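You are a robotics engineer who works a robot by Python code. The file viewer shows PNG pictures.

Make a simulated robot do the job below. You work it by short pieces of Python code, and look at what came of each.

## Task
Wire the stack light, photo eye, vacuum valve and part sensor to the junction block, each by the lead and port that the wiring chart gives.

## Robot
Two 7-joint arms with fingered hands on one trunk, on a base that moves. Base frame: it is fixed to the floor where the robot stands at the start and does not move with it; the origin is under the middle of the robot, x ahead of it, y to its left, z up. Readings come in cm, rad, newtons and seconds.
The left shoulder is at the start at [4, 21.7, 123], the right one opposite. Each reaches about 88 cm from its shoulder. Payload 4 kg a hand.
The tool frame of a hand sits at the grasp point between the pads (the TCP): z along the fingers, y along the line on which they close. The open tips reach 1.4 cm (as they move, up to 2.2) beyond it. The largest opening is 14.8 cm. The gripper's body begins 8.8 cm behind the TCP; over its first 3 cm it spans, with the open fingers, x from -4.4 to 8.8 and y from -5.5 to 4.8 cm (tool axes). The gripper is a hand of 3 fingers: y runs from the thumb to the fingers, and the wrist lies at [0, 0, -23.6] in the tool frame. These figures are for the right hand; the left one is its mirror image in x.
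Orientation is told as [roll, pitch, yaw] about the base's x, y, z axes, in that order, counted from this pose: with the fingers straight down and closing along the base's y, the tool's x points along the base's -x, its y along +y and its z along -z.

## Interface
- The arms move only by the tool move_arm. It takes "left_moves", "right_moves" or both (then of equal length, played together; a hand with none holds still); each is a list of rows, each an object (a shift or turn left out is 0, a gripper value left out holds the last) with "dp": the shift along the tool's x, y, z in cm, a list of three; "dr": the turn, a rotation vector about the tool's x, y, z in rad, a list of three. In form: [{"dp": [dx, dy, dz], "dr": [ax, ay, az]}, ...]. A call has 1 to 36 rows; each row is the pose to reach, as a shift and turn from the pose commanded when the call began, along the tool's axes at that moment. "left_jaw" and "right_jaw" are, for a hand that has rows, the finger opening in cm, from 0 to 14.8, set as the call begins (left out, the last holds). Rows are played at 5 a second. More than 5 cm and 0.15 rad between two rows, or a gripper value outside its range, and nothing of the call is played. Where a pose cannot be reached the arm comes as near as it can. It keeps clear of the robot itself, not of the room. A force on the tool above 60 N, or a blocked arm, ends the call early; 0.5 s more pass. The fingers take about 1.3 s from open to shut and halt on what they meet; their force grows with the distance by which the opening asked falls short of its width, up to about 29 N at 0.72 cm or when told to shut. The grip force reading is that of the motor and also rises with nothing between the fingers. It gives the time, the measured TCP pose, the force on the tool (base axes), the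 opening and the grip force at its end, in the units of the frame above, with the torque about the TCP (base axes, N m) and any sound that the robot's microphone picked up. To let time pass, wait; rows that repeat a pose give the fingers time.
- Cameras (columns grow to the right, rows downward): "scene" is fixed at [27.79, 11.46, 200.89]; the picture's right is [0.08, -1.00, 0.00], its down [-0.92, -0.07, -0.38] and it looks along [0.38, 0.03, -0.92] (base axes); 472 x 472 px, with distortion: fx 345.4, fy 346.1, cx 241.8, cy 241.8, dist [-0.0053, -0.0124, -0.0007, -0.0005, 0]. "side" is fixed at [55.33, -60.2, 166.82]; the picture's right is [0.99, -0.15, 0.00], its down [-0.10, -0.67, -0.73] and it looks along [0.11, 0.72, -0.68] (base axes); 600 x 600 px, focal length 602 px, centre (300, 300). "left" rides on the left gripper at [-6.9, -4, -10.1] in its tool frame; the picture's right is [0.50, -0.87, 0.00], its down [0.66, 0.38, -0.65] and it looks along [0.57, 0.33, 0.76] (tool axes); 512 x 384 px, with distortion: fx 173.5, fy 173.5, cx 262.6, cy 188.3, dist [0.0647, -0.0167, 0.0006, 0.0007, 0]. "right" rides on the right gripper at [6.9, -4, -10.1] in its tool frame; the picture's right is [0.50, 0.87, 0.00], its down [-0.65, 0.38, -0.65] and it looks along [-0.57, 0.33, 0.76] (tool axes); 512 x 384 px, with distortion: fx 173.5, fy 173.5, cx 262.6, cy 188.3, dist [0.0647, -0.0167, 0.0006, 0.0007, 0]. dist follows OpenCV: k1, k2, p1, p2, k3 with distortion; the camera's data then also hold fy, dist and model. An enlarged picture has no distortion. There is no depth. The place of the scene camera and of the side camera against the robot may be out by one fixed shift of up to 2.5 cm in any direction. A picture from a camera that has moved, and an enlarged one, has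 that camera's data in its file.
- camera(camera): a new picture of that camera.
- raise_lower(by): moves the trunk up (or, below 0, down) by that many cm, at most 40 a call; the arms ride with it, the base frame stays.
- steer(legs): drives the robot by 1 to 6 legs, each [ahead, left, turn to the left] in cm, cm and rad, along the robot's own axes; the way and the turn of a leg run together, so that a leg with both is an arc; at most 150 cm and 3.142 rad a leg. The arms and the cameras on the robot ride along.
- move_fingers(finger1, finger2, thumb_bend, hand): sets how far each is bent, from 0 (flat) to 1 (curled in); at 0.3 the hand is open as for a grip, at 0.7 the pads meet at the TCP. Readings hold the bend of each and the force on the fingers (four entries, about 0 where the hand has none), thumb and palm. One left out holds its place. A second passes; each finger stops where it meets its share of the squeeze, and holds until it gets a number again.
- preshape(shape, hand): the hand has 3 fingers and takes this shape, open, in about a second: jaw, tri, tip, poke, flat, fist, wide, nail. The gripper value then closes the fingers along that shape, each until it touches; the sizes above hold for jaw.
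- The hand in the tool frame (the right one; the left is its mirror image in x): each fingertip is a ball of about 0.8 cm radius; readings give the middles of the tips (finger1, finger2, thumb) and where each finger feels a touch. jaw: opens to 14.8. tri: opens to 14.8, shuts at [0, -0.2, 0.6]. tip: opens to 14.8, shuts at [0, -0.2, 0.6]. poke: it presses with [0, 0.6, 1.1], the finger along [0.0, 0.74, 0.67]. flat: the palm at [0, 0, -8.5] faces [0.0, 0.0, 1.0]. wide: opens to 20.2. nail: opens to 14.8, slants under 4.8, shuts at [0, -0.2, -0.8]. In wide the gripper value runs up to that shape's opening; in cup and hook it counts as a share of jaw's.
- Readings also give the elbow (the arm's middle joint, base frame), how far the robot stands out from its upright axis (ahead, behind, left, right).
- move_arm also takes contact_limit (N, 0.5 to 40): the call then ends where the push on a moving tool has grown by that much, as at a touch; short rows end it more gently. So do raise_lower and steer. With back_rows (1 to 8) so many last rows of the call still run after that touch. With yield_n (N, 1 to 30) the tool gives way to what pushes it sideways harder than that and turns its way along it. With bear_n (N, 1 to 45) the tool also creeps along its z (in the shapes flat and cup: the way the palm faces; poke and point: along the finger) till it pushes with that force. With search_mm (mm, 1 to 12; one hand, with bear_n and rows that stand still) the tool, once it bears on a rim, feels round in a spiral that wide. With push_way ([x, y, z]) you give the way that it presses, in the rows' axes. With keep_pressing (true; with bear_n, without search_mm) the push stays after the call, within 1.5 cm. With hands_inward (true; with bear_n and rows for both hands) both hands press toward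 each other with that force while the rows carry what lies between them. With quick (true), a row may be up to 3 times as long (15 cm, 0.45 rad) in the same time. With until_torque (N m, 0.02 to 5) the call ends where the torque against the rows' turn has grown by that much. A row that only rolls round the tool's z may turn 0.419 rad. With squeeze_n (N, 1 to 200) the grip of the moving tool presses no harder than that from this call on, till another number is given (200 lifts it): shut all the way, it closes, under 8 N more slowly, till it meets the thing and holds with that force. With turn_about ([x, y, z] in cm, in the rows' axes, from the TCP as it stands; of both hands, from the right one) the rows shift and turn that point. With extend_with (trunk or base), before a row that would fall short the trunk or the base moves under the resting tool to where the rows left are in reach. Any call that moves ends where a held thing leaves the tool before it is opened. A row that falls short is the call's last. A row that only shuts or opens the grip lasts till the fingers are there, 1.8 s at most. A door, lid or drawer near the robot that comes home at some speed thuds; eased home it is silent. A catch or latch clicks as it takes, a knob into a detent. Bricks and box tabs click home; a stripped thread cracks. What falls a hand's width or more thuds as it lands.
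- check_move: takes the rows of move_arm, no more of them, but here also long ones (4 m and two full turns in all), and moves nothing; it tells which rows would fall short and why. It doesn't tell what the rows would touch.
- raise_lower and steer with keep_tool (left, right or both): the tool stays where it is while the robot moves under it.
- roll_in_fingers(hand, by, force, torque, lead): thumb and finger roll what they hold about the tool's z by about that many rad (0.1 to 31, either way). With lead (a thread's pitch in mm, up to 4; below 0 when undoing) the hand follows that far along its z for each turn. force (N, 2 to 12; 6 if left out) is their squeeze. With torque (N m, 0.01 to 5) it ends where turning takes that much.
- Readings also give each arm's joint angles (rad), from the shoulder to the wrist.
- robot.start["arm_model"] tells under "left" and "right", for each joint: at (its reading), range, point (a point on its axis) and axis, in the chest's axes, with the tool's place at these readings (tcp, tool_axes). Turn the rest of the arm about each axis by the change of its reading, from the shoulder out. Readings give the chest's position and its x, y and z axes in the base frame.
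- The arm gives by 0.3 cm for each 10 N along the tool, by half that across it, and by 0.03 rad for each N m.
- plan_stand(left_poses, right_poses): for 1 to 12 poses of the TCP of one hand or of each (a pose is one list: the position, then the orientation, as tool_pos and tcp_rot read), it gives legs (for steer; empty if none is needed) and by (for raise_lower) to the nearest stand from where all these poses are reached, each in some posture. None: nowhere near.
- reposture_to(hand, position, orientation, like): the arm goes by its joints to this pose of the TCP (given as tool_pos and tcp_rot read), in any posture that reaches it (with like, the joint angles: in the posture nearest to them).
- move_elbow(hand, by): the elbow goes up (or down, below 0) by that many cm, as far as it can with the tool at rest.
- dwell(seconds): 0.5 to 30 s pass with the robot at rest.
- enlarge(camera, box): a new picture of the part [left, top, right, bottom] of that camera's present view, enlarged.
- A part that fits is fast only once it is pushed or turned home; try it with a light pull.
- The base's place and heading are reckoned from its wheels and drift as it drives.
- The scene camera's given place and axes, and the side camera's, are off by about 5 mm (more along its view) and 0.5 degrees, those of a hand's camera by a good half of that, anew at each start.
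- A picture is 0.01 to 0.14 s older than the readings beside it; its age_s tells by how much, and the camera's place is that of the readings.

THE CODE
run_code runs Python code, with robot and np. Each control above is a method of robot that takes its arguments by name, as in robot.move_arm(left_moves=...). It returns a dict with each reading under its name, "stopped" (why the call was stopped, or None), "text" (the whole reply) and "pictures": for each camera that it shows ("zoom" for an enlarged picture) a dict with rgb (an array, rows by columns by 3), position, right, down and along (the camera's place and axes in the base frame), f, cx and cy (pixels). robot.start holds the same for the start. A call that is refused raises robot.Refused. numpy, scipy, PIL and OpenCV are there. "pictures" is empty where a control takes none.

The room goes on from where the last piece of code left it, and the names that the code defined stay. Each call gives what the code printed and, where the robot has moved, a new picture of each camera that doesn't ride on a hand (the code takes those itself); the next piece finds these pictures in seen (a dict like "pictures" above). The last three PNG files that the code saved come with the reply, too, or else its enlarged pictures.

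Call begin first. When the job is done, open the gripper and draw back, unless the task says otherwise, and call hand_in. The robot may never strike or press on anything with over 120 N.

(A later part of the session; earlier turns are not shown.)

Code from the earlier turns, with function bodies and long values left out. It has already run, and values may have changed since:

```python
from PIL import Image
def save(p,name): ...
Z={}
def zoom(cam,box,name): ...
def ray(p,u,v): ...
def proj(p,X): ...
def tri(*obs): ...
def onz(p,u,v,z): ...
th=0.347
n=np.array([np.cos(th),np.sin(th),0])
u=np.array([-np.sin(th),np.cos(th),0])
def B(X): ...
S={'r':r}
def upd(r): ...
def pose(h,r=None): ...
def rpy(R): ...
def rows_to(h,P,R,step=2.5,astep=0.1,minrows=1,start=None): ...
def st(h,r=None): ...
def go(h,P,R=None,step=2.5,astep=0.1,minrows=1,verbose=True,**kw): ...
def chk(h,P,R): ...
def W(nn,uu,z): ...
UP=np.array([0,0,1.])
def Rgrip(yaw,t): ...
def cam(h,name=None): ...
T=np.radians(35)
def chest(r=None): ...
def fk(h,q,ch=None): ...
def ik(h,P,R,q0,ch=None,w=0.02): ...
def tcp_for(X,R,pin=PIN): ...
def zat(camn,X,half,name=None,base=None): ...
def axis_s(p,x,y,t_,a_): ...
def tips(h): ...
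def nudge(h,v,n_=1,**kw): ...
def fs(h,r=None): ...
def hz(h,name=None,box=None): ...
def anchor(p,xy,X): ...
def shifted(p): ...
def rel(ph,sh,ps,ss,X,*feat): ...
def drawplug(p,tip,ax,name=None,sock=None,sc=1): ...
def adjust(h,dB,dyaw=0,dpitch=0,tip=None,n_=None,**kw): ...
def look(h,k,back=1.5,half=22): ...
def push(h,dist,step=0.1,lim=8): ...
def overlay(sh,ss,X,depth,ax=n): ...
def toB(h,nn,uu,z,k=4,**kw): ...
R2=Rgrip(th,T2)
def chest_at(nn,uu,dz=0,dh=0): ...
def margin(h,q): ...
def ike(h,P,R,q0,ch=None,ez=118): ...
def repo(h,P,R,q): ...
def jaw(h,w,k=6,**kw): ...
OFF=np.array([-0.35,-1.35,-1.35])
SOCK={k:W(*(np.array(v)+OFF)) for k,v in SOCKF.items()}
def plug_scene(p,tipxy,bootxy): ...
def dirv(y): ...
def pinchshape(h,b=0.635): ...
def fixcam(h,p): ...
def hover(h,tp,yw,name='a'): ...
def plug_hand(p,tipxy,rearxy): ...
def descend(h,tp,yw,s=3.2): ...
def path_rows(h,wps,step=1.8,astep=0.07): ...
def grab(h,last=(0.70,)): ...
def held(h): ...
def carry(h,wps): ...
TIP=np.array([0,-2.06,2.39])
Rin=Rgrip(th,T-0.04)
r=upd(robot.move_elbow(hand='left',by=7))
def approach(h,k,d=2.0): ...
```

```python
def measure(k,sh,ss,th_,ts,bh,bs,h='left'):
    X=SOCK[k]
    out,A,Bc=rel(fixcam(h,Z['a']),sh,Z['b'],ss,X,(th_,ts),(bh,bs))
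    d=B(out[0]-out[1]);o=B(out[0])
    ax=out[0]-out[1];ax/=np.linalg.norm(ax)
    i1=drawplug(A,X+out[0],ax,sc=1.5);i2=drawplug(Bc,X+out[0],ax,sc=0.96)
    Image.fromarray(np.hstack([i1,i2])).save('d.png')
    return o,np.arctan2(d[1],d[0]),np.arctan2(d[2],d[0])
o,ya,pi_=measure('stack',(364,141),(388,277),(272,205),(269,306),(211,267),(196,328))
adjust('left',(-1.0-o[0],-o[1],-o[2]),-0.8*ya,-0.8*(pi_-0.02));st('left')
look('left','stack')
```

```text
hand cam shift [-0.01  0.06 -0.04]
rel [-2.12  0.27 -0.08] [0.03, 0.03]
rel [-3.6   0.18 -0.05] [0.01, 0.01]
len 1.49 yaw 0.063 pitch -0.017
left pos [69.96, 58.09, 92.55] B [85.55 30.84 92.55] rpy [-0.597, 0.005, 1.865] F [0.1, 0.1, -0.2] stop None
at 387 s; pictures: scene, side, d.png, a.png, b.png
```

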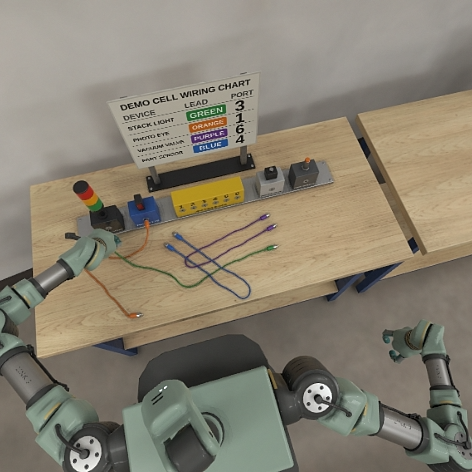

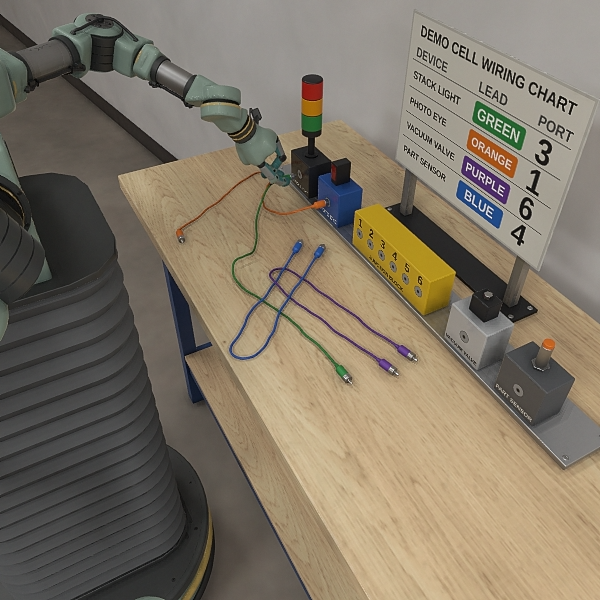

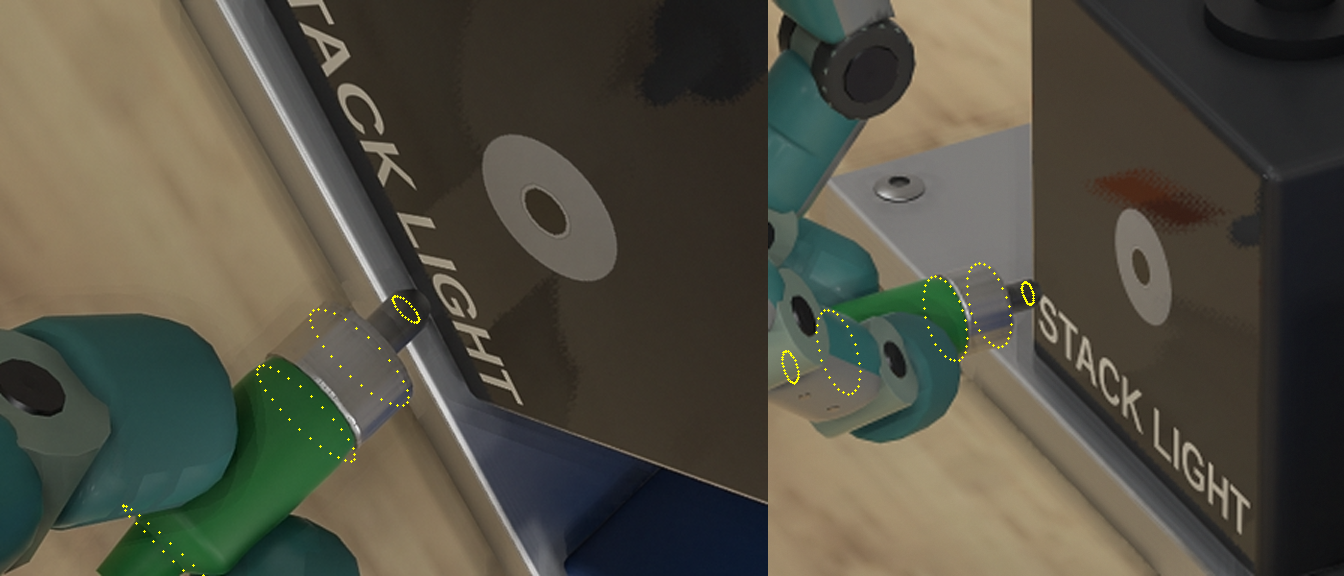

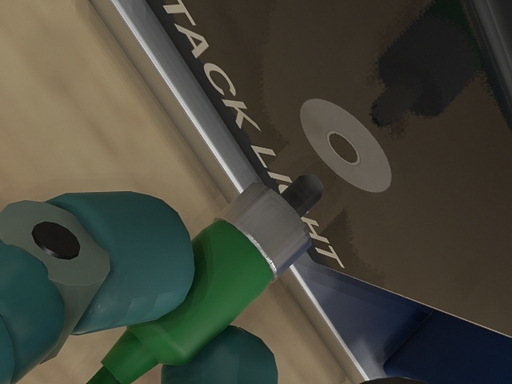

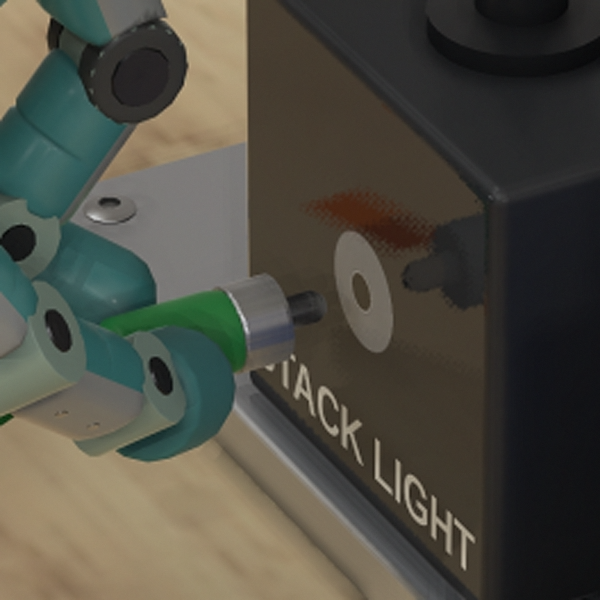

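```python
o,ya,pi_=measure('stack',(343,148),(361,292),(309,187),(312,307),(248,248),(236,329))
def preinsert(h,o,k):
    adjust(h,(-0.45-o[0],-o[1],-o[2]))
    for i in range(7):
        push(h,0.35 if i<2 else 0.25,lim=5)
        F=B(np.array(S['r'][h+'_mean force']))
        if F[0]<-6.3: break
        if F[0]<-2: nudge(h,UP*0.04)
    look(h,k)
preinsert('left',o,'stack')
```

```text
hand cam shift [-0.07  0.01 -0.05]
rel [-0.95 -0.04  0.02] [0.02, 0.02]
rel [-2.45 -0.05  0.  ] [0.02, 0.02]
len 1.50 yaw 0.004 pitch 0.009
push 0.35 TCP [86.47 30.89 92.4 ] F [-1.81 -0.05 -0.17] ff [8.0, 8.3] tips [[-1.21, 0.37, 0.64], [1.16, 0.25, 0.68]]  []
push 0.35 TCP [86.47 30.71 92.52] F [-3.8   0.4   0.47] ff [8.4, 8.4] tips [[-1.17, 0.5, 0.67], [1.19, 0.37, 0.69]]  []
push 0.25 TCP [86.77 30.81 92.63] F [-5.63  0.39  0.28] ff [8.5, 8.6] tips [[-1.17, 0.5, 0.67], [1.21, 0.46, 0.73]]  []
push 0.25 TCP [86.99 30.77 92.7 ] F [-7.39  0.16  0.17] ff [8.9, 8.7] tips [[-1.2, 0.68, 0.72], [1.31, 0.57, 0.81]]  []
at 395 s; pictures: scene, side, d.png, a.png, b.png
```

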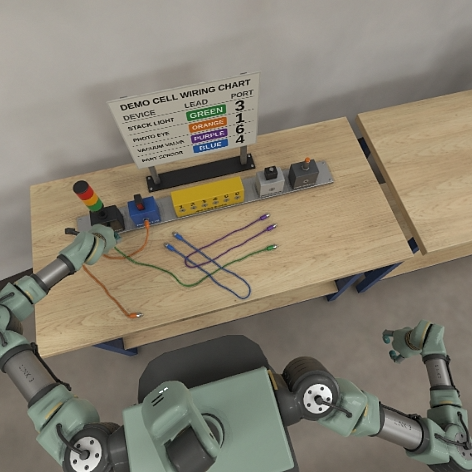

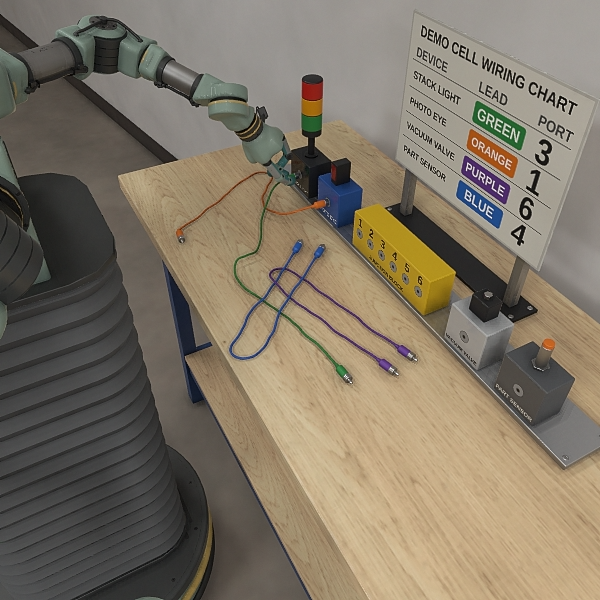

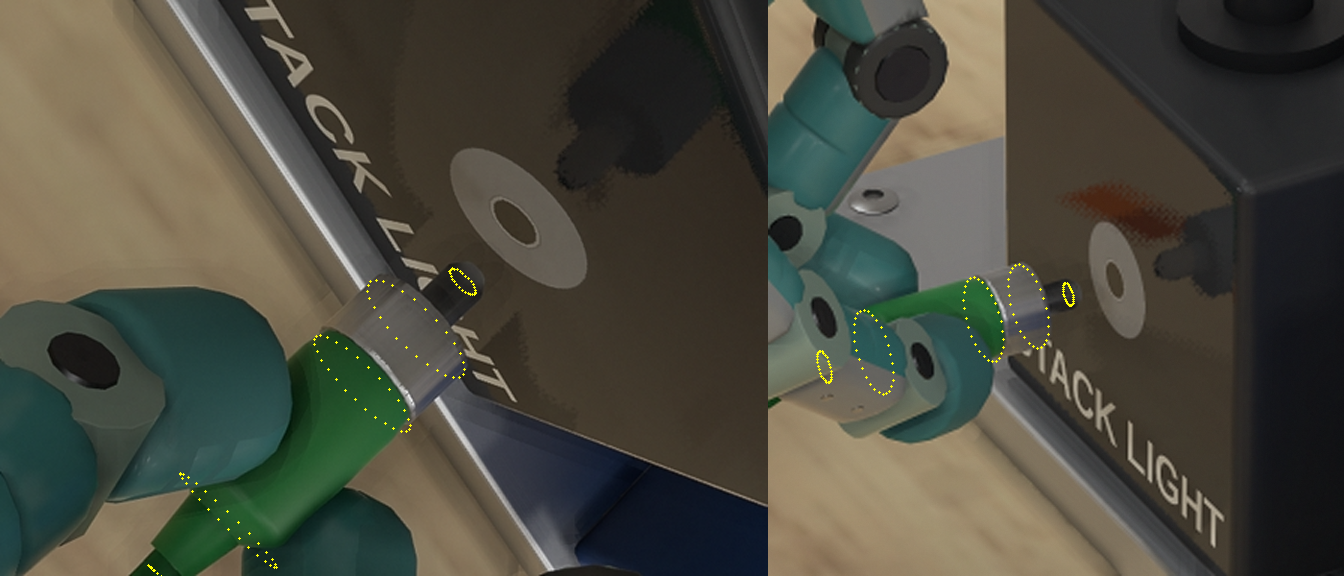

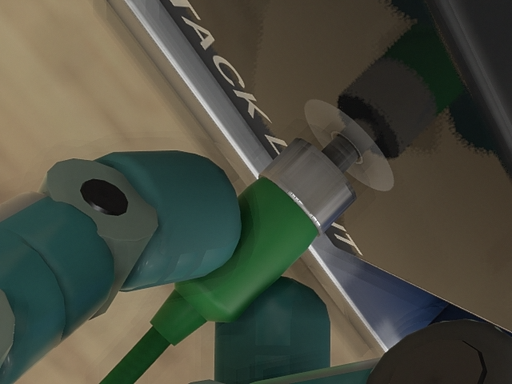

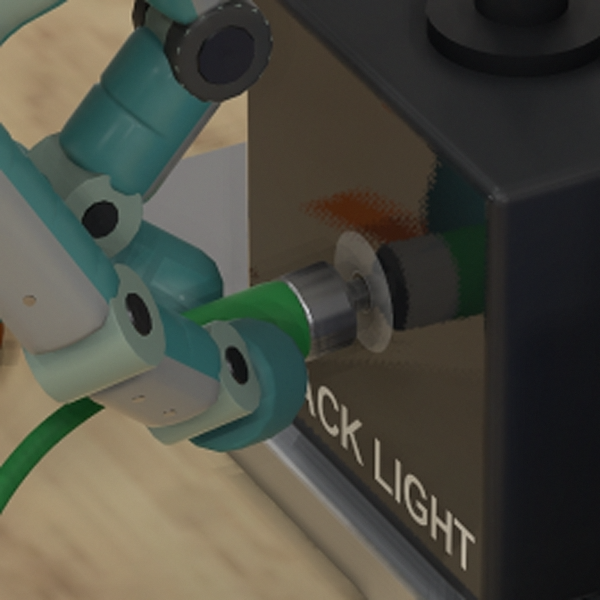

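```python
def release(h):
    push(h,0.15,lim=5)
    F=B(np.array(S['r'][h+'_mean force']))
    nudge(h,n*(F[0]+1.0)*0.075-UP*0.08,4)
    upd(robot.dwell(seconds=0.5));st(h)
    upd(robot.move_fingers(finger1=0.64,finger2=0.64,hand=h));fs(h)
    nudge(h,UP*4-n*1,5,contact_limit=3);st(h)
def robotB():
    x,y,hd=S['r']['robot x, y, heading'];return B(np.array([x,y,0]))
def flip(h,k,toflip=True):
    rb=robotB()
    P_=W(72,np.clip(B(SOCK[k])[1],rb[1]-5,rb[1]+25),110);R_=Rgrip(th,0.75)
    go(h,P_,R_)
    q0=np.array([1.5,0.6,-1.5,2.2,1.4,-2.0,-0.7]) if toflip else np.array([2.0,0.6,-1.9,2.3,-2.5,1.6,1.4])
    q,e,el=ike(h,P_,R_,q0,ez=124);print(q,round(e,2),B(el))
    return P_,R_,q
def trishape(h):
    upd(robot.preshape(shape='tri',hand=h));jaw(h,3.0,k=6)
REL3=np.array([-3.45,-0.12,0.40])
def tri_approach(h,k,rel3=None):
    Pt=SOCK[k]+W(*(REL3 if rel3 is None else rel3))
    go(h,Pt+UP*9-n*3,R2,verbose=False)
    el=S['r'][h+'_elbow'][2]
    if el<118: upd(robot.move_elbow(hand=h,by=float(min(12,120-el))))
    go(h,Pt+UP*4-n*0.5,R2,step=1.2,verbose=False,contact_limit=5)
    go(h,Pt,R2,step=0.5,contact_limit=3);fs(h)
    print(S['r'][h+'_joint angles'],B(np.array(S['r'][h+'_elbow'])))
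    look(h,k,back=3,half=30)
release('left')
zat('side',SOCK['stack']-2*n-W(*OFF),22,'c')
P_,R_,q=flip('left','stack');trishape('left');repo('left',P_,R_,q)
tri_approach('left','stack')
```

```text
push 0.15 TCP [87.05 30.75 92.55] F [-7.8  -0.1   0.07] ff [9.0, 8.9] tips [[-1.2, 0.68, 0.72], [1.31, 0.57, 0.81]]  []
left pos [71.18, 58.47, 92.48] B [86.82 30.78 92.48] rpy [-0.597, 0.002, 1.865] F [-1.37, -1.08, -0.15] stop None
tips [[-1.74, 0.99, 0.62], [1.72, 0.99, 0.6]] bend [0.64, 0.63, 0.99] ff [0.0, 0.1, 0.1, 0.1, 0.0, 0.1] touch None grip 0.1 F [0.5, -0.2, 0.1] None
left pos [70.18, 58.13, 96.59] B [85.77 30.8  96.59] rpy [-0.597, 0.002, 1.867] F [-0.1, 0.1, 1.5] stop None
left pos [57.25, 53.55, 109.8] B [ 72.05  30.89 109.8 ] rpy [-0.754, -0.004, 1.915] F [-0.1, 0.1, 1.1] stop None
   err [-0.07  0.04  0.2 ] 0.006
[ 1.59  0.95 -1.43  2.36  1.54 -1.87 -1.16] 0.0 [ 48.7   57.74 124.07]
left pos [57.21, 53.57, 110.01] B [ 72.02  30.92 110.01] rpy [-0.753, 0.002, 1.916] F [0.2, 0.3, -0.3] stop None
[1.606, 0.949, -1.456, 2.37, 1.534, -1.857, -1.145] [ 48.78  58.23 124.58]
left pos [70.46, 58.26, 92.17] B [86.07 30.83 92.17] rpy [-1.291, 0.003, 1.914] F [0.5, 0.0, 0.2] stop None
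   err [ 0.04  0.02 -0.17] 0.005
tips [[-1.99, 1.07, 0.53], [2.06, 1.26, 0.65]] bend [0.62, 0.62, 0.62] ff [0.0, 0.0, 0.1, 0.0, 0.0, 0.1] touch None grip 0.0 F [0.5, 0.0, 0.2] None
[1.337, 0.693, -2.093, 1.785, 0.072, -1.367, -0.641] [ 53.46  51.53 115.64]
at 422 s; pictures: scene, side, c.png, a.png, b.png
```

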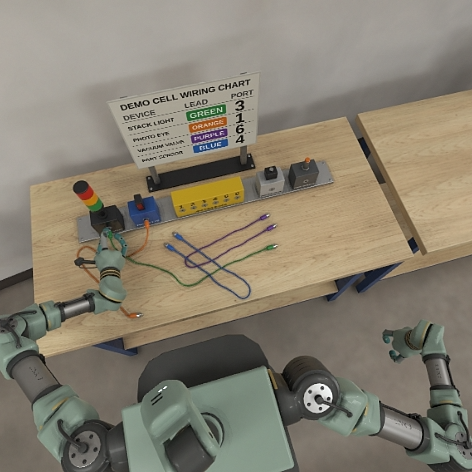

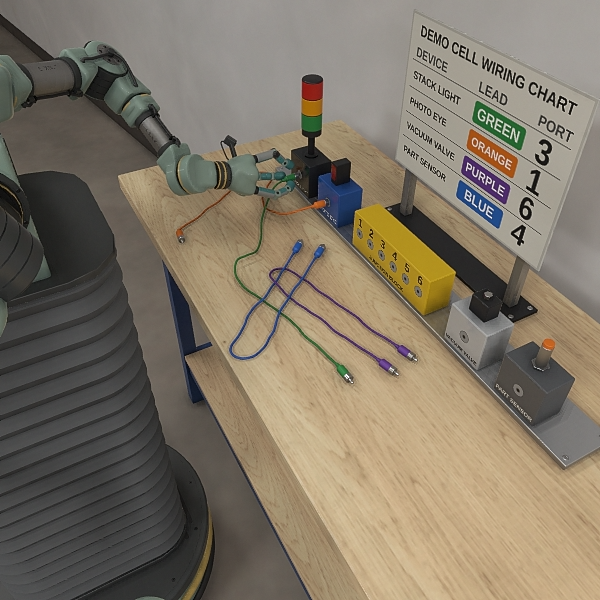

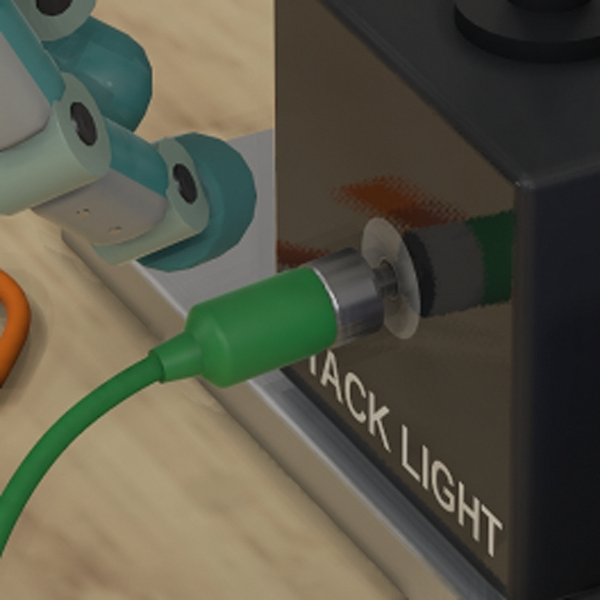

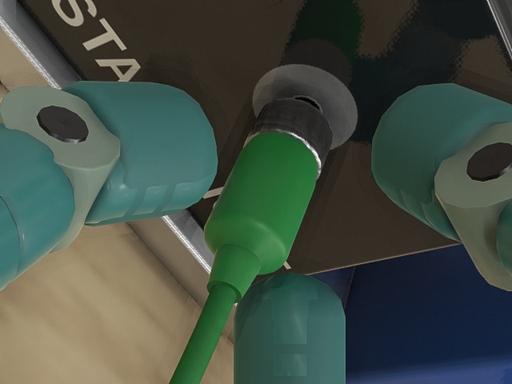

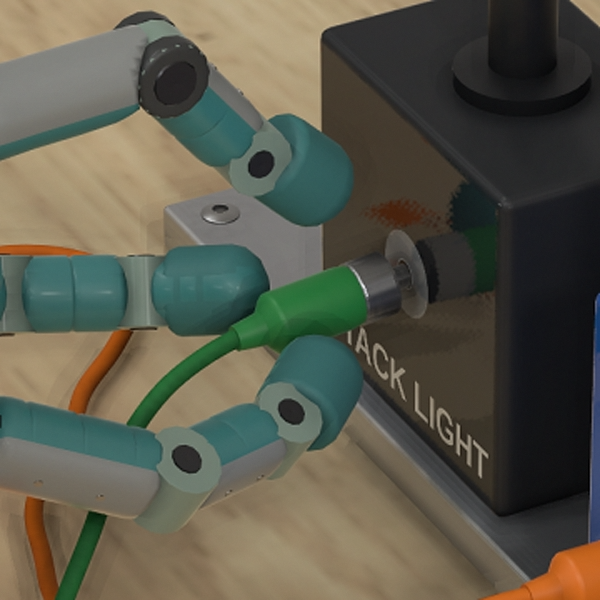

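```python
def tri_close(h,k):
    jaw(h,0,k=10,squeeze_n=6);fs(h);st(h)
    look(h,k,back=3,half=30)
tri_close('left','stack')
```

```text
tips [[-1.17, 0.59, 0.49], [1.26, 0.74, 0.48]] bend [0.67, 0.67, 0.72] ff [4.5, 4.7, 0.0, 0.1, 2.2, 0.1] touch [[-0.6, 0.66, 0.58], [0.86, 0.82, 0.52], [0.02, 0.16, 0.65]] grip 6.1 F [1.1, 0.5, 1.0] None
left pos [70.47, 58.28, 92.15] B [86.09 30.84 92.15] rpy [-1.291, 0.003, 1.914] F [0.42, -0.15, -0.13] stop None
at 425 s; pictures: scene, side, a.png, b.png
```

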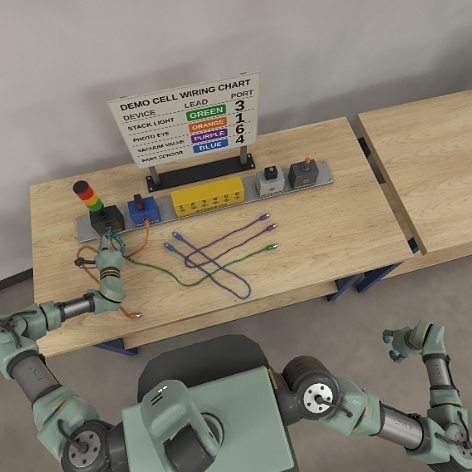

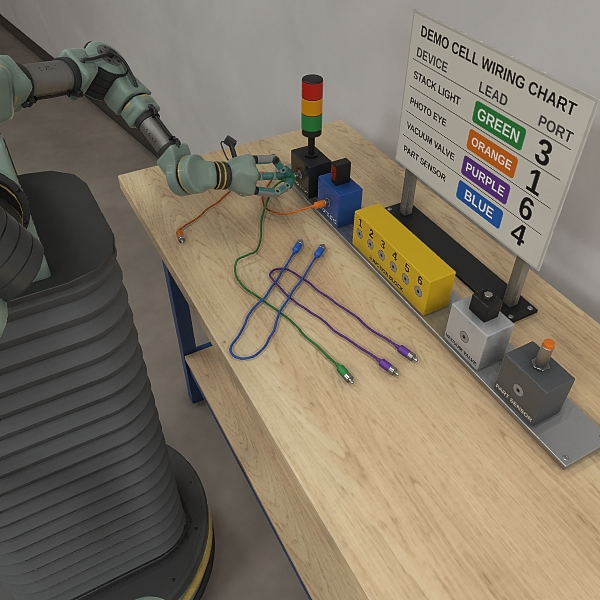

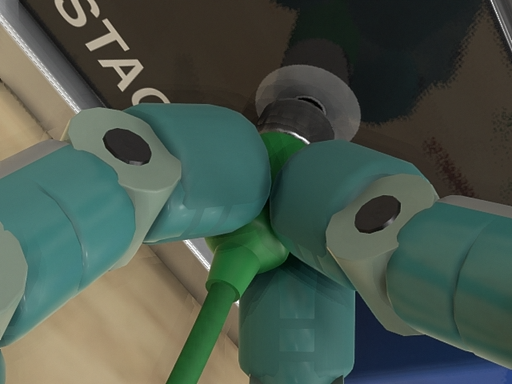

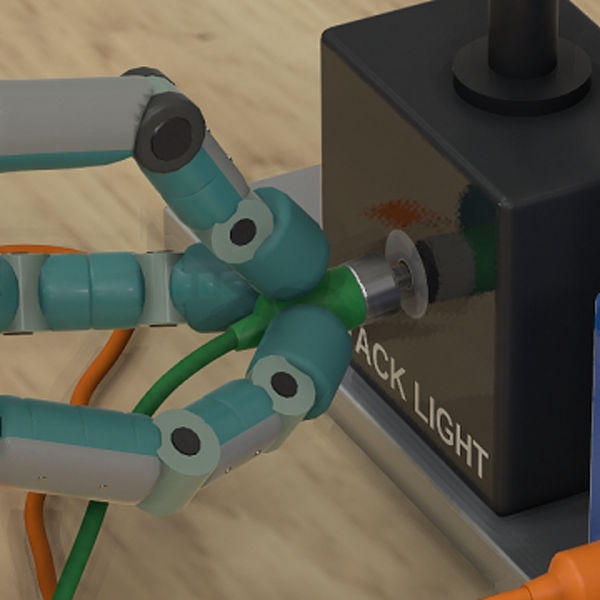

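```python
def plug_tilt(k,sh,ss,bh,bs,h='left'):
    out,A,Bc=rel(fixcam(h,Z['a']),sh,Z['b'],ss,SOCK[k],(bh,bs))
    d=B(out[0]);k_=3.2/abs(d[0]);print('grip point off axis',d[1]*k_,d[2]*k_);return d[1]*k_,d[2]*k_
du,dz=plug_tilt('stack',(308,106),(406,274),(222,289),(236,338))
jaw('left',2.6,k=5)
nudge('left',-UP*0.7-u*0.1,3)
tri_close('left','stack')
```

```text
hand cam shift [ 0.05 -0.03  0.12]
rel [-4.48 -0.01 -0.42] [0.03, 0.03]
grip point off axis -0.008122635243324766 -0.3020358336722242
tips [[-1.2, 0.71, 0.6], [1.17, 0.64, 0.58]] bend [0.67, 0.67, 0.67] ff [5.4, 5.3, 0.1, 0.0, 4.2, 0.0] touch [[-0.64, 0.54, 0.57], [0.54, 0.51, 0.46], [0.03, -0.76, 0.68]] grip 6.5 F [0.7, -0.6, -0.1] None
left pos [70.65, 58.2, 91.55] B [86.23 30.7  91.55] rpy [-1.291, 0.003, 1.914] F [0.0, -0.11, 0.12] stop None
at 431 s; pictures: scene, side, a.png, b.png
```

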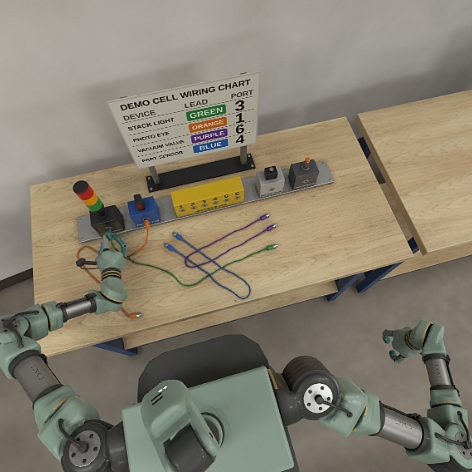

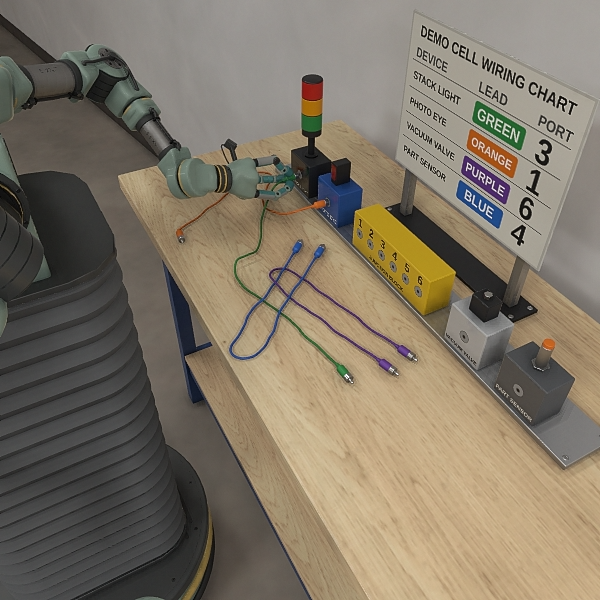

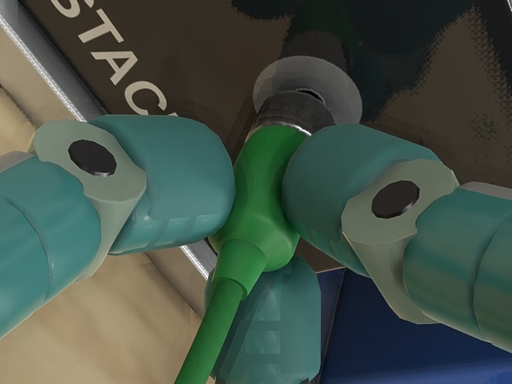

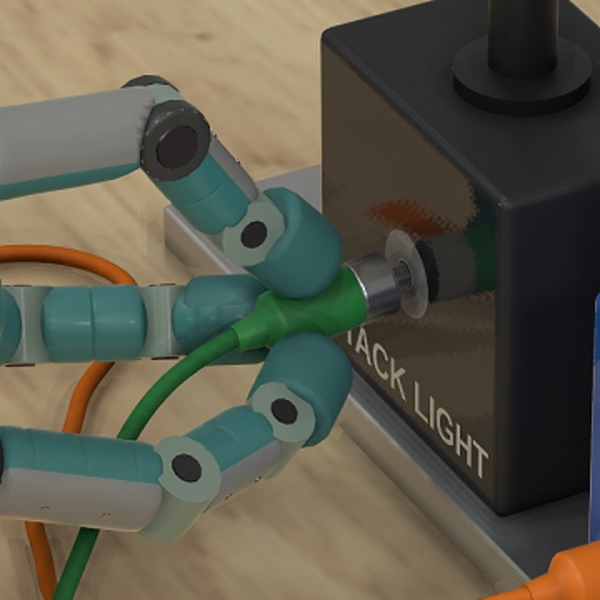

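```python
du,dz=plug_tilt('stack',(309,99),(406,274),(227,286),(236,337))
def seat(h,k,du,dz):
    nudge(h,-u*du-UP*dz,3)
    jaw(h,0,k=8,squeeze_n=200);fs(h);st(h)
    snap=False
    for i in range(9):
        r=push(h,0.25,lim=15)
        snap=snap or 'snap' in r['text'] or 'snap' in S['r']['text']
        F=B(np.array(S['r'][h+'_mean force']))
        if (snap and F[0]<-14) or F[0]<-22 or abs(F[1])>4 or abs(F[2])>4: break
    print('SNAP',snap)
    zat('side',SOCK[k]-2*n-W(*OFF),20,'a')
    return snap
def pulltest(h,k):
    for i in range(8):
        F=B(np.array(S['r'][h+'_mean force']))
        if F[0]>3: break
        push(h,-min(0.5,max(0.15,(4.5-F[0])*0.05)),lim=30)
    zat('side',SOCK[k]-2*n-W(*OFF),20,'b')
    push(h,0.7,lim=30)
    F=B(np.array(S['r'][h+'_mean force']));push(h,(F[0]+1)*0.05,lim=30)
def letgo(h):
    jaw(h,3.0,k=6)
    nudge(h,UP*5-n*1,8,contact_limit=4);st(h)
if seat('left','stack',du,dz): pulltest('left','stack')
```

```text
hand cam shift [ 0.   -0.06  0.08]
rel [-4.46  0.01 -0.4 ] [0.02, 0.02]
grip point off axis 0.005541145604695039 -0.2881303124852372
tips [[-1.06, 0.7, 0.52], [1.08, 0.59, 0.52]] bend [0.68, 0.68, 0.67] ff [26.4, 24.9, 0.1, 0.1, 21.9, 0.0] touch [[-0.73, 0.6, 0.48], [0.52, 0.5, 0.54], [-0.09, -0.61, 0.5]] grip 29.3 F [4.2, 0.6, 0.4] None
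left pos [70.49, 58.12, 91.78] B [86.05 30.68 91.78] rpy [-1.293, 0.003, 1.914] F [2.27, 0.36, -0.38] stop None
push 0.25 TCP [86.09 30.69 91.74] F [-2.03 -0.13  0.31] ff [28.3, 26.7] tips [[-1.06, 0.7, 0.52], [1.08, 0.59, 0.52]]  []
push 0.25 TCP [86.21 30.69 91.68] F [-7.11 -0.29  0.79] ff [29.8, 28.0] tips [[-1.05, 0.8, 0.51], [1.08, 0.67, 0.45]]  []
push 0.25 TCP [86.28 30.7  91.74] F [-10.18   0.35   0.48] ff [31.0, 28.8] tips [[-1.05, 0.8, 0.51], [1.08, 0.67, 0.45]]  []
push 0.25 TCP [86.46 30.71 91.68] F [-12.54   0.47   1.21] ff [31.9, 29.7] tips [[-1.05, 0.8, 0.51], [1.08, 0.69, 0.48]]  []
push 0.25 TCP [86.77 30.64 91.76] F [-12.1    0.45   2.48] ff [31.9, 29.6] tips [[-1.05, 0.8, 0.51], [1.08, 0.69, 0.48]]  ['heard: snap']
push 0.25 TCP [86.81 30.66 91.78] F [-15.31   0.57   2.46] ff [33.2, 31.4] tips [[-1.18, 0.66, 0.5], [1.08, 0.69, 0.48]]  []
SNAP True
push -0.5 TCP [86.76 30.65 91.8 ] F [-8.36  0.97  1.52] ff [32.4, 30.5] tips [[-1.09, 0.74, 0.51], [1.08, 0.69, 0.48]]  []
push -0.5 TCP [86.76 30.61 91.8 ] F [1.13 0.93 1.19] ff [30.8, 29.1] tips [[-1.19, 0.72, 0.49], [0.92, 0.67, 0.49]]  []
push -0.16831018235995313 TCP [86.72 30.62 91.8 ] F [6.47 0.36 0.82] ff [29.9, 28.5] tips [[-1.19, 0.72, 0.49], [0.92, 0.67, 0.49]]  []
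push 0.7 TCP [86.88 30.7  91.66] F [-7.5   0.14  2.77] ff [31.6, 29.7] tips [[-1.19, 0.72, 0.49], [0.92, 0.67, 0.49]]  []
push -0.3249904542423154 TCP [86.84 30.72 91.69] F [-1.06 -0.49  1.15] ff [31.2, 29.6] tips [[-1.22, 0.77, 0.44], [0.92, 0.67, 0.49]]  []
at 450 s; pictures: scene, side, a.png, b.png
```

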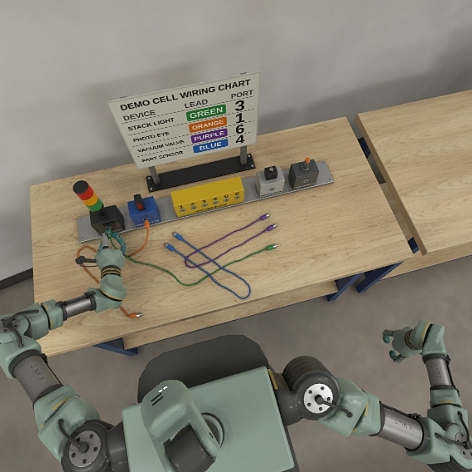

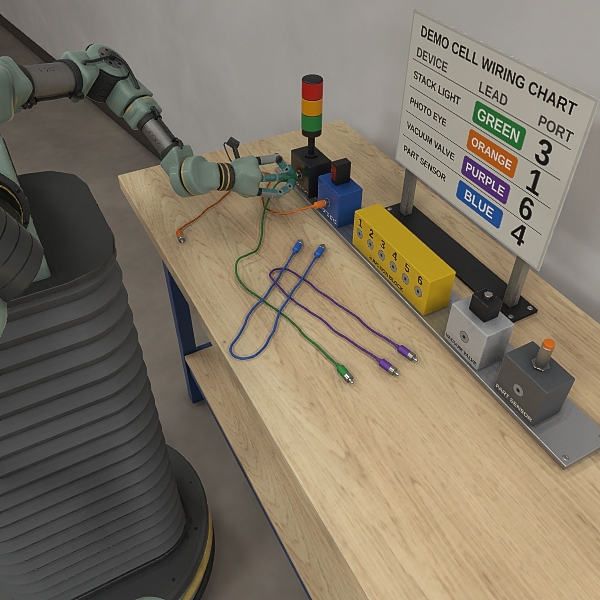

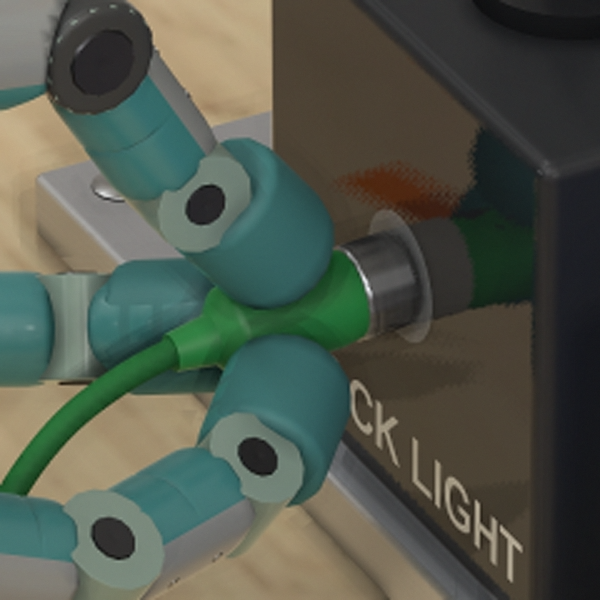

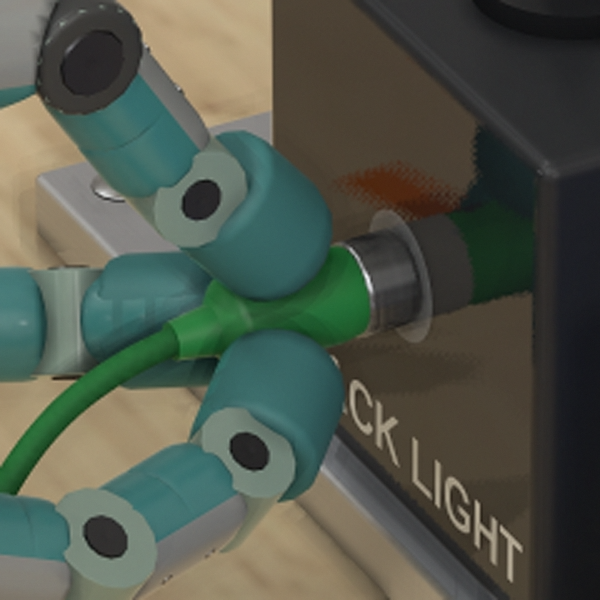

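```python
letgo('left')
go('left',W(70,28,110),Rgrip(th,0.75))
zat('side',SOCK['stack']-2*n-W(*OFF),20,'a')
cam('right','b')
sc=seen['scene']
print(B(onz(sc,471,400,0)),B(onz(sc,471,471,0)),B(onz(sc,471,300,0)))
```

```text
left pos [70.11, 58.09, 96.65] B [85.69 30.78 96.65] rpy [-1.288, 0.005, 1.915] F [0.6, -0.2, 0.2] stop None
left pos [56.46, 50.08, 110.01] B [ 70.13  27.89 110.01] rpy [-0.748, 0.001, 1.916] F [-0.5, 0.7, 0.3] stop None
   err [-0.15  0.06 -0.01] 0.003
[ -10.38 -114.5     0.  ] [-39.85 -98.4    0.  ] [  38.14 -141.78    0.  ]
at 458 s; pictures: scene, side, a.png, b.png
```

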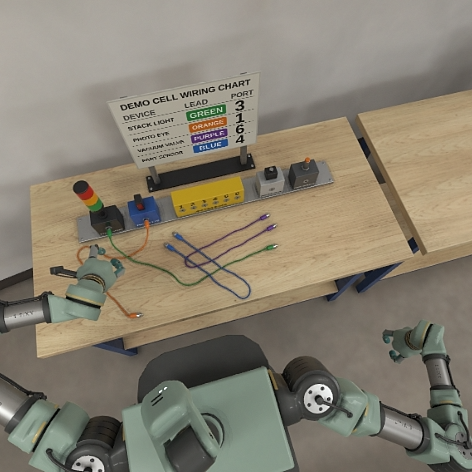

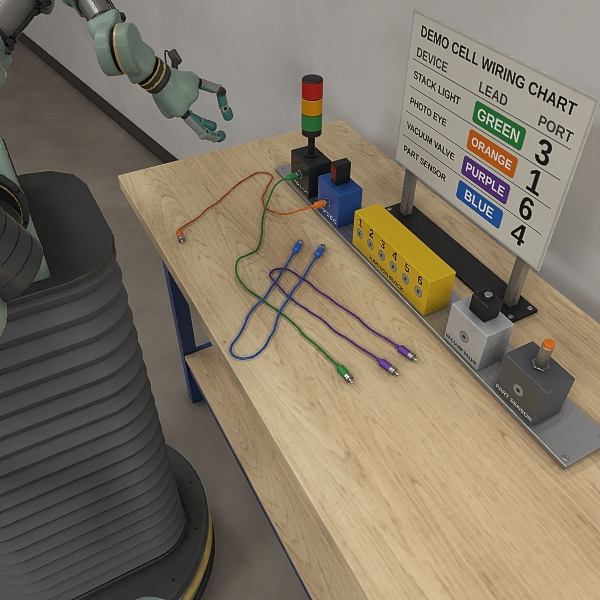

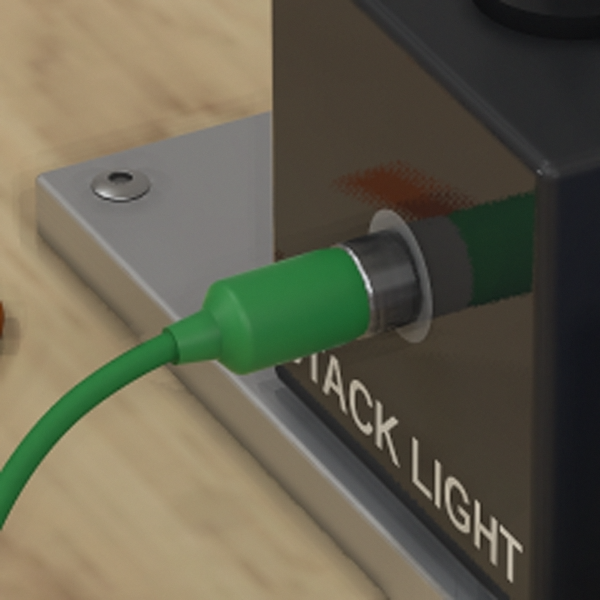

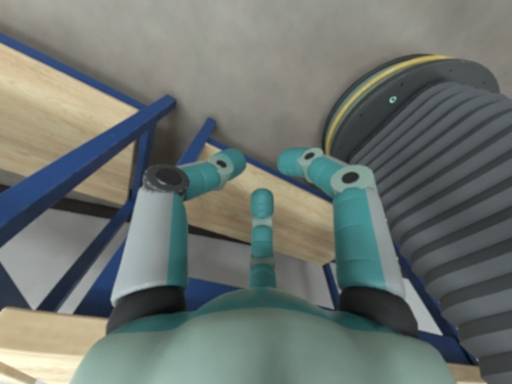

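```python
r=upd(robot.steer(legs=[[0,-32,0]]));print(r['stopped'],r['robot x, y, heading'],robotB())
pinchshape('left',0.64)
g=zoom('scene',[240,200,300,260],'b')
def unflip(h,P,R):
    q,e,el=ike(h,P,R,np.array([1.5,0.9,-1.3,2.0,-1.7,1.5,-0.7]),ez=124);print(q,round(e,2),B(el))
    repo(h,P,R,q)
unflip('left',W(68,-6,111),Rgrip(th-1.1,T))
```

```text
None [27.71, -15.19, 0.355] [ 20.89 -23.71   0.  ]
[[-1.64, 1.01, 0.58], [1.68, 1.0, 0.65], [0.04, 2.89, -3.92]]
[ 1.54  1.03 -1.31  2.09 -1.83  1.39 -0.43] 0.0 [ 46.11  28.25 124.06]
left pos [65.99, 17.54, 111.07] B [ 68.02  -5.95 111.07] rpy [-0.611, -0.003, 0.815] F [-1.1, 0.4, -1.1] stop None
[1.546, 1.033, -1.3, 2.103, -1.836, 1.395, -0.426] [ 45.99  28.42 124.29]
at 469 s; pictures: scene, side, b.png
```

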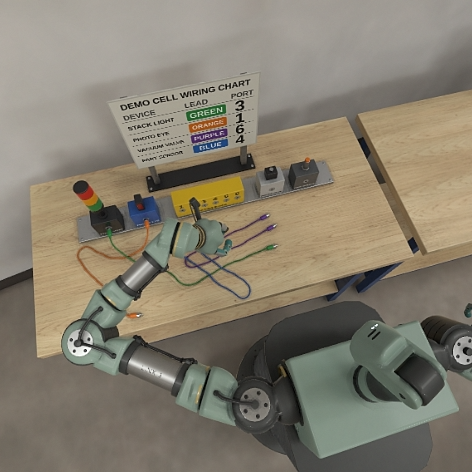

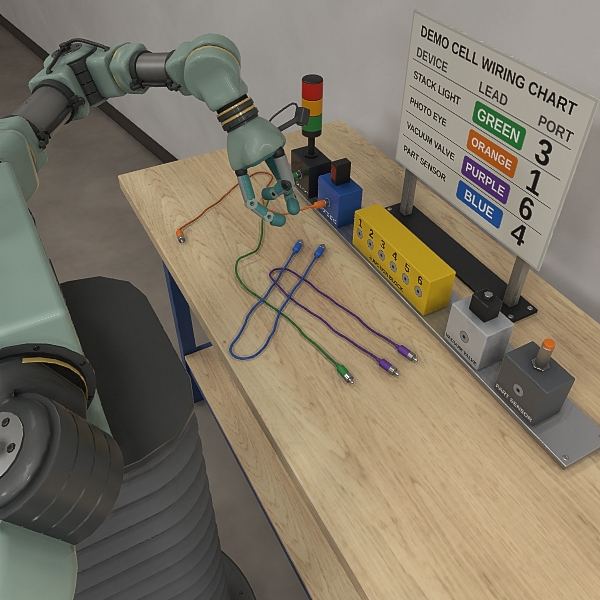

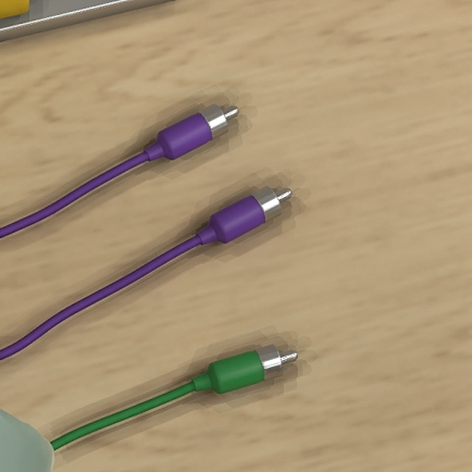

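```python
tpG,ywG=plug_scene(Z['b'],(294,356),(194,384))
tpPA,ywPA=plug_scene(Z['b'],(287,195),(200,238))
tpPB,ywPB=plug_scene(Z['b'],(235,111),(147,154))
def hover(h,tp,yw,name='a'):
    R=Rgrip(yw,T);G=tp-3.2*dirv(yw)
    go(h,tcp_for(G+UP*12-dirv(yw)*3.5,R),R,verbose=False)
    go(h,tcp_for(G+UP*4.5-dirv(yw)*3.5,R),R,step=1.2,contact_limit=4)
    print(S['r'][h+'_joint angles'],B(np.array(S['r'][h+'_elbow'])))
    Z[name]=fixcam(h,zat(h,G+dirv(yw)*0.7,38,name));return Z[name]
hover('left',tpG,ywG)
```

```text
tip [ 70.05 -24.2   86.65] len 4.7 yaw rel -1.552
tip [ 77.72 -26.32  86.65] len 4.59 yaw rel -1.35
tip [ 82.48 -25.31  86.65] len 4.69 yaw rel -1.348
left pos [72.08, 6.87, 92.21] B [ 70.12 -18.05  92.21] rpy [-0.61, -0.001, 0.363] F [0.3, 0.0, -0.4] stop None
   err [-0.22  0.07 -0.04] 0.004
[1.227, 0.661, -1.457, 1.759, -1.857, 1.157, -0.888] [ 53.97  19.02 113.66]
at 474 s; pictures: scene, side, a.png
```

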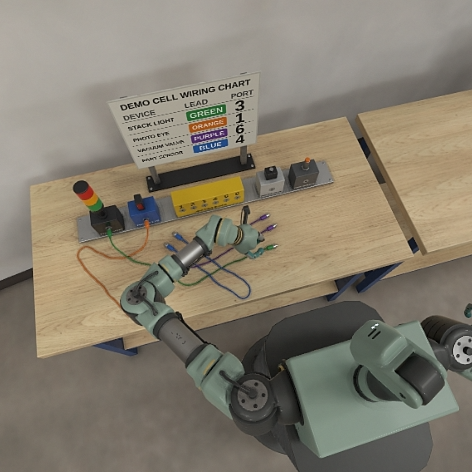

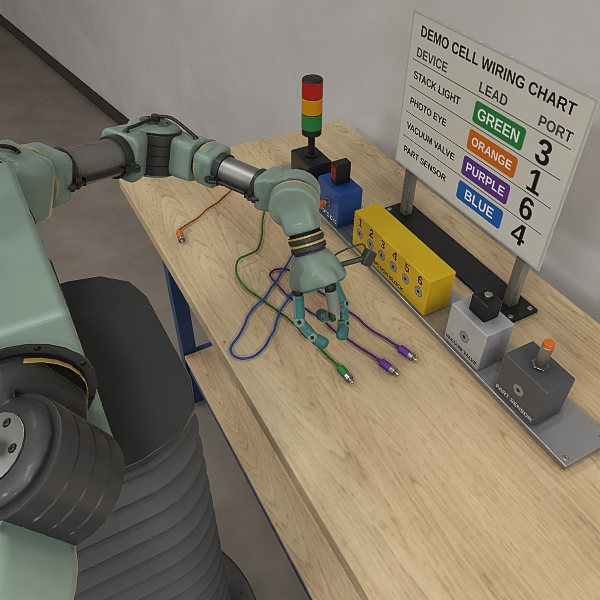

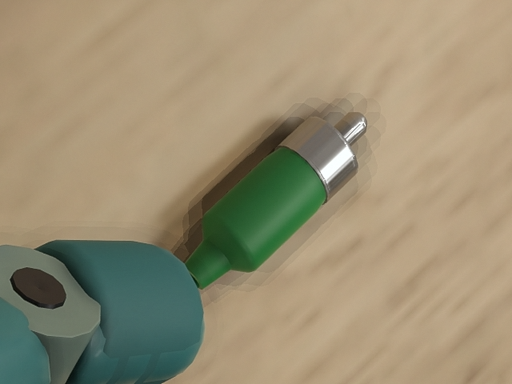

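```python
def pick(h,tp,yw,s=3.2):
    nudge(h,[0,0,0],1,squeeze_n=9)
    G=descend(h,tp,yw,s=s)
    grab(h)
    nudge(h,[0,0,0],5,squeeze_n=200);upd(robot.dwell(seconds=1))
    upd(robot.move_fingers(finger1=0.72,finger2=0.72,hand=h));upd(robot.dwell(seconds=1));fs(h)
    if held(h):
        nudge(h,UP*1.0,4);upd(robot.dwell(seconds=1.5));fs(h)
    hz(h,'a')
tp,yw=plug_hand(Z['a'],(358,123),(227,244))
pick('left',tp,yw)
```

```text
tip [ 70.18 -24.22  86.65] len 3.81 yaw rel -1.546
left pos [73.18, 3.85, 88.53] B [ 70.13 -21.27  88.53] rpy [-0.609, 0.001, 0.371] F [-0.5, 0.1, -0.1] stop None
   err [ 0.04 -0.16  0.04] 0.002
left pos [73.38, 3.56, 88.08] B [ 70.22 -21.61  88.08] rpy [-0.61, 0.002, 0.372] F [-0.1, -1.1, 3.9] stop stopped in row 10 (left hand): the force on the tool changed by as much as was asked; the commanded pose now lies on the row's line, as far along as the tool got
tips [[-1.37, 0.85, 0.59], [1.52, 0.94, 0.54]] bend [0.65, 0.65, 1.0] ff [3.1, 2.4, 0.0, 0.0, 0.0, 0.0] touch [[-1.01, 1.09, 1.43], [0.96, 1.19, 1.32], None] grip 2.2 F [-0.1, -1.1, 3.9] stopped in row 10 (left hand): the force on the tool changed by as much as was asked; the commanded pose now lies on the row's line, as far along as the tool got
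tips [[-1.39, 0.99, 0.47], [1.52, 0.94, 0.54]] bend [0.65, 0.65, 0.99] ff [2.5, 2.6, 0.1, 0.0, 0.0, 0.1] touch [[-0.89, 1.01, 1.1], [1.0, 1.17, 1.09], None] grip 2.5 F [0.6, -1.6, 3.8] None
left pos [73.46, 3.62, 87.95] B [ 70.31 -21.58  87.95] rpy [-0.61, 0.002, 0.372] F [-0.5, -1.7, 1.8] stop stopped in row 5 (left hand): the force on the tool changed by as much as was asked; the commanded pose now lies on the row's line, as far along as the tool got
tips [[-1.32, 1.02, 0.5], [1.55, 0.98, 0.64]] bend [0.65, 0.65, 1.0] ff [2.0, 2.4, 0.0, 0.1, 0.1, 0.0] touch [[-0.75, 1.21, 1.02], [1.01, 1.24, 1.07], None] grip 2.1 F [-0.5, -1.7, 1.8] stopped in row 5 (left hand): the force on the tool changed by as much as was asked; the commanded pose now lies on the row's line, as far along as the tool got
tips [[-1.39, 0.58, 0.67], [1.44, 0.67, 0.76]] bend [0.66, 0.65, 1.0] ff [0.7, 0.6, 0.0, 0.0, 0.1, 0.0] touch [[-0.7, 0.59, 0.83], [0.72, 0.67, 0.85], None] grip 0.7 F [0.0, 1.0, 0.5] None
tips [[-1.51, 0.47, 0.7], [1.32, 0.42, 0.81]] bend [0.66, 0.66, 1.0] ff [0.5, 0.5, 0.0, 0.0, 0.0, 0.0] touch [[-0.7, 0.57, 0.83], [0.69, 0.56, 0.81], None] grip 0.7 F [-0.7, 0.0, 0.3] None
tips [[-1.51, 0.47, 0.7], [1.32, 0.42, 0.81]] bend [0.66, 0.66, 1.0] ff [0.5, 0.5, 0.0, 0.0, 0.0, 0.1] touch [[-0.66, 0.54, 0.84], [0.71, 0.6, 0.84], None] grip 0.6 F [0.9, 0.9, 0.2] None
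left pos [73.26, 3.62, 87.91] B [ 70.12 -21.51  87.91] rpy [-0.61, 0.001, 0.372] F [0.11, 0.45, -0.13] stop None
tips [[-0.96, 0.49, 0.62], [1.19, 0.66, 0.6]] bend [0.68, 0.67, 1.0] ff [15.2, 15.3, 0.1, 0.1, 0.0, 0.0] touch [[-0.63, 0.79, 1.21], [0.72, 0.79, 0.89], None] grip 15.5 F [1.0, -2.1, 6.3] None
tips [[-0.98, 0.79, 0.67], [0.98, 1.21, 0.76]] bend [0.67, 0.66, 1.0] ff [14.1, 14.6, 0.0, 0.1, 0.1, 0.1] touch [[-0.67, 1.18, 1.35], [0.6, 1.34, 0.99], None] grip 14.2 F [-0.1, -0.2, -0.1] None
at 495 s; pictures: scene, side, a.png
```

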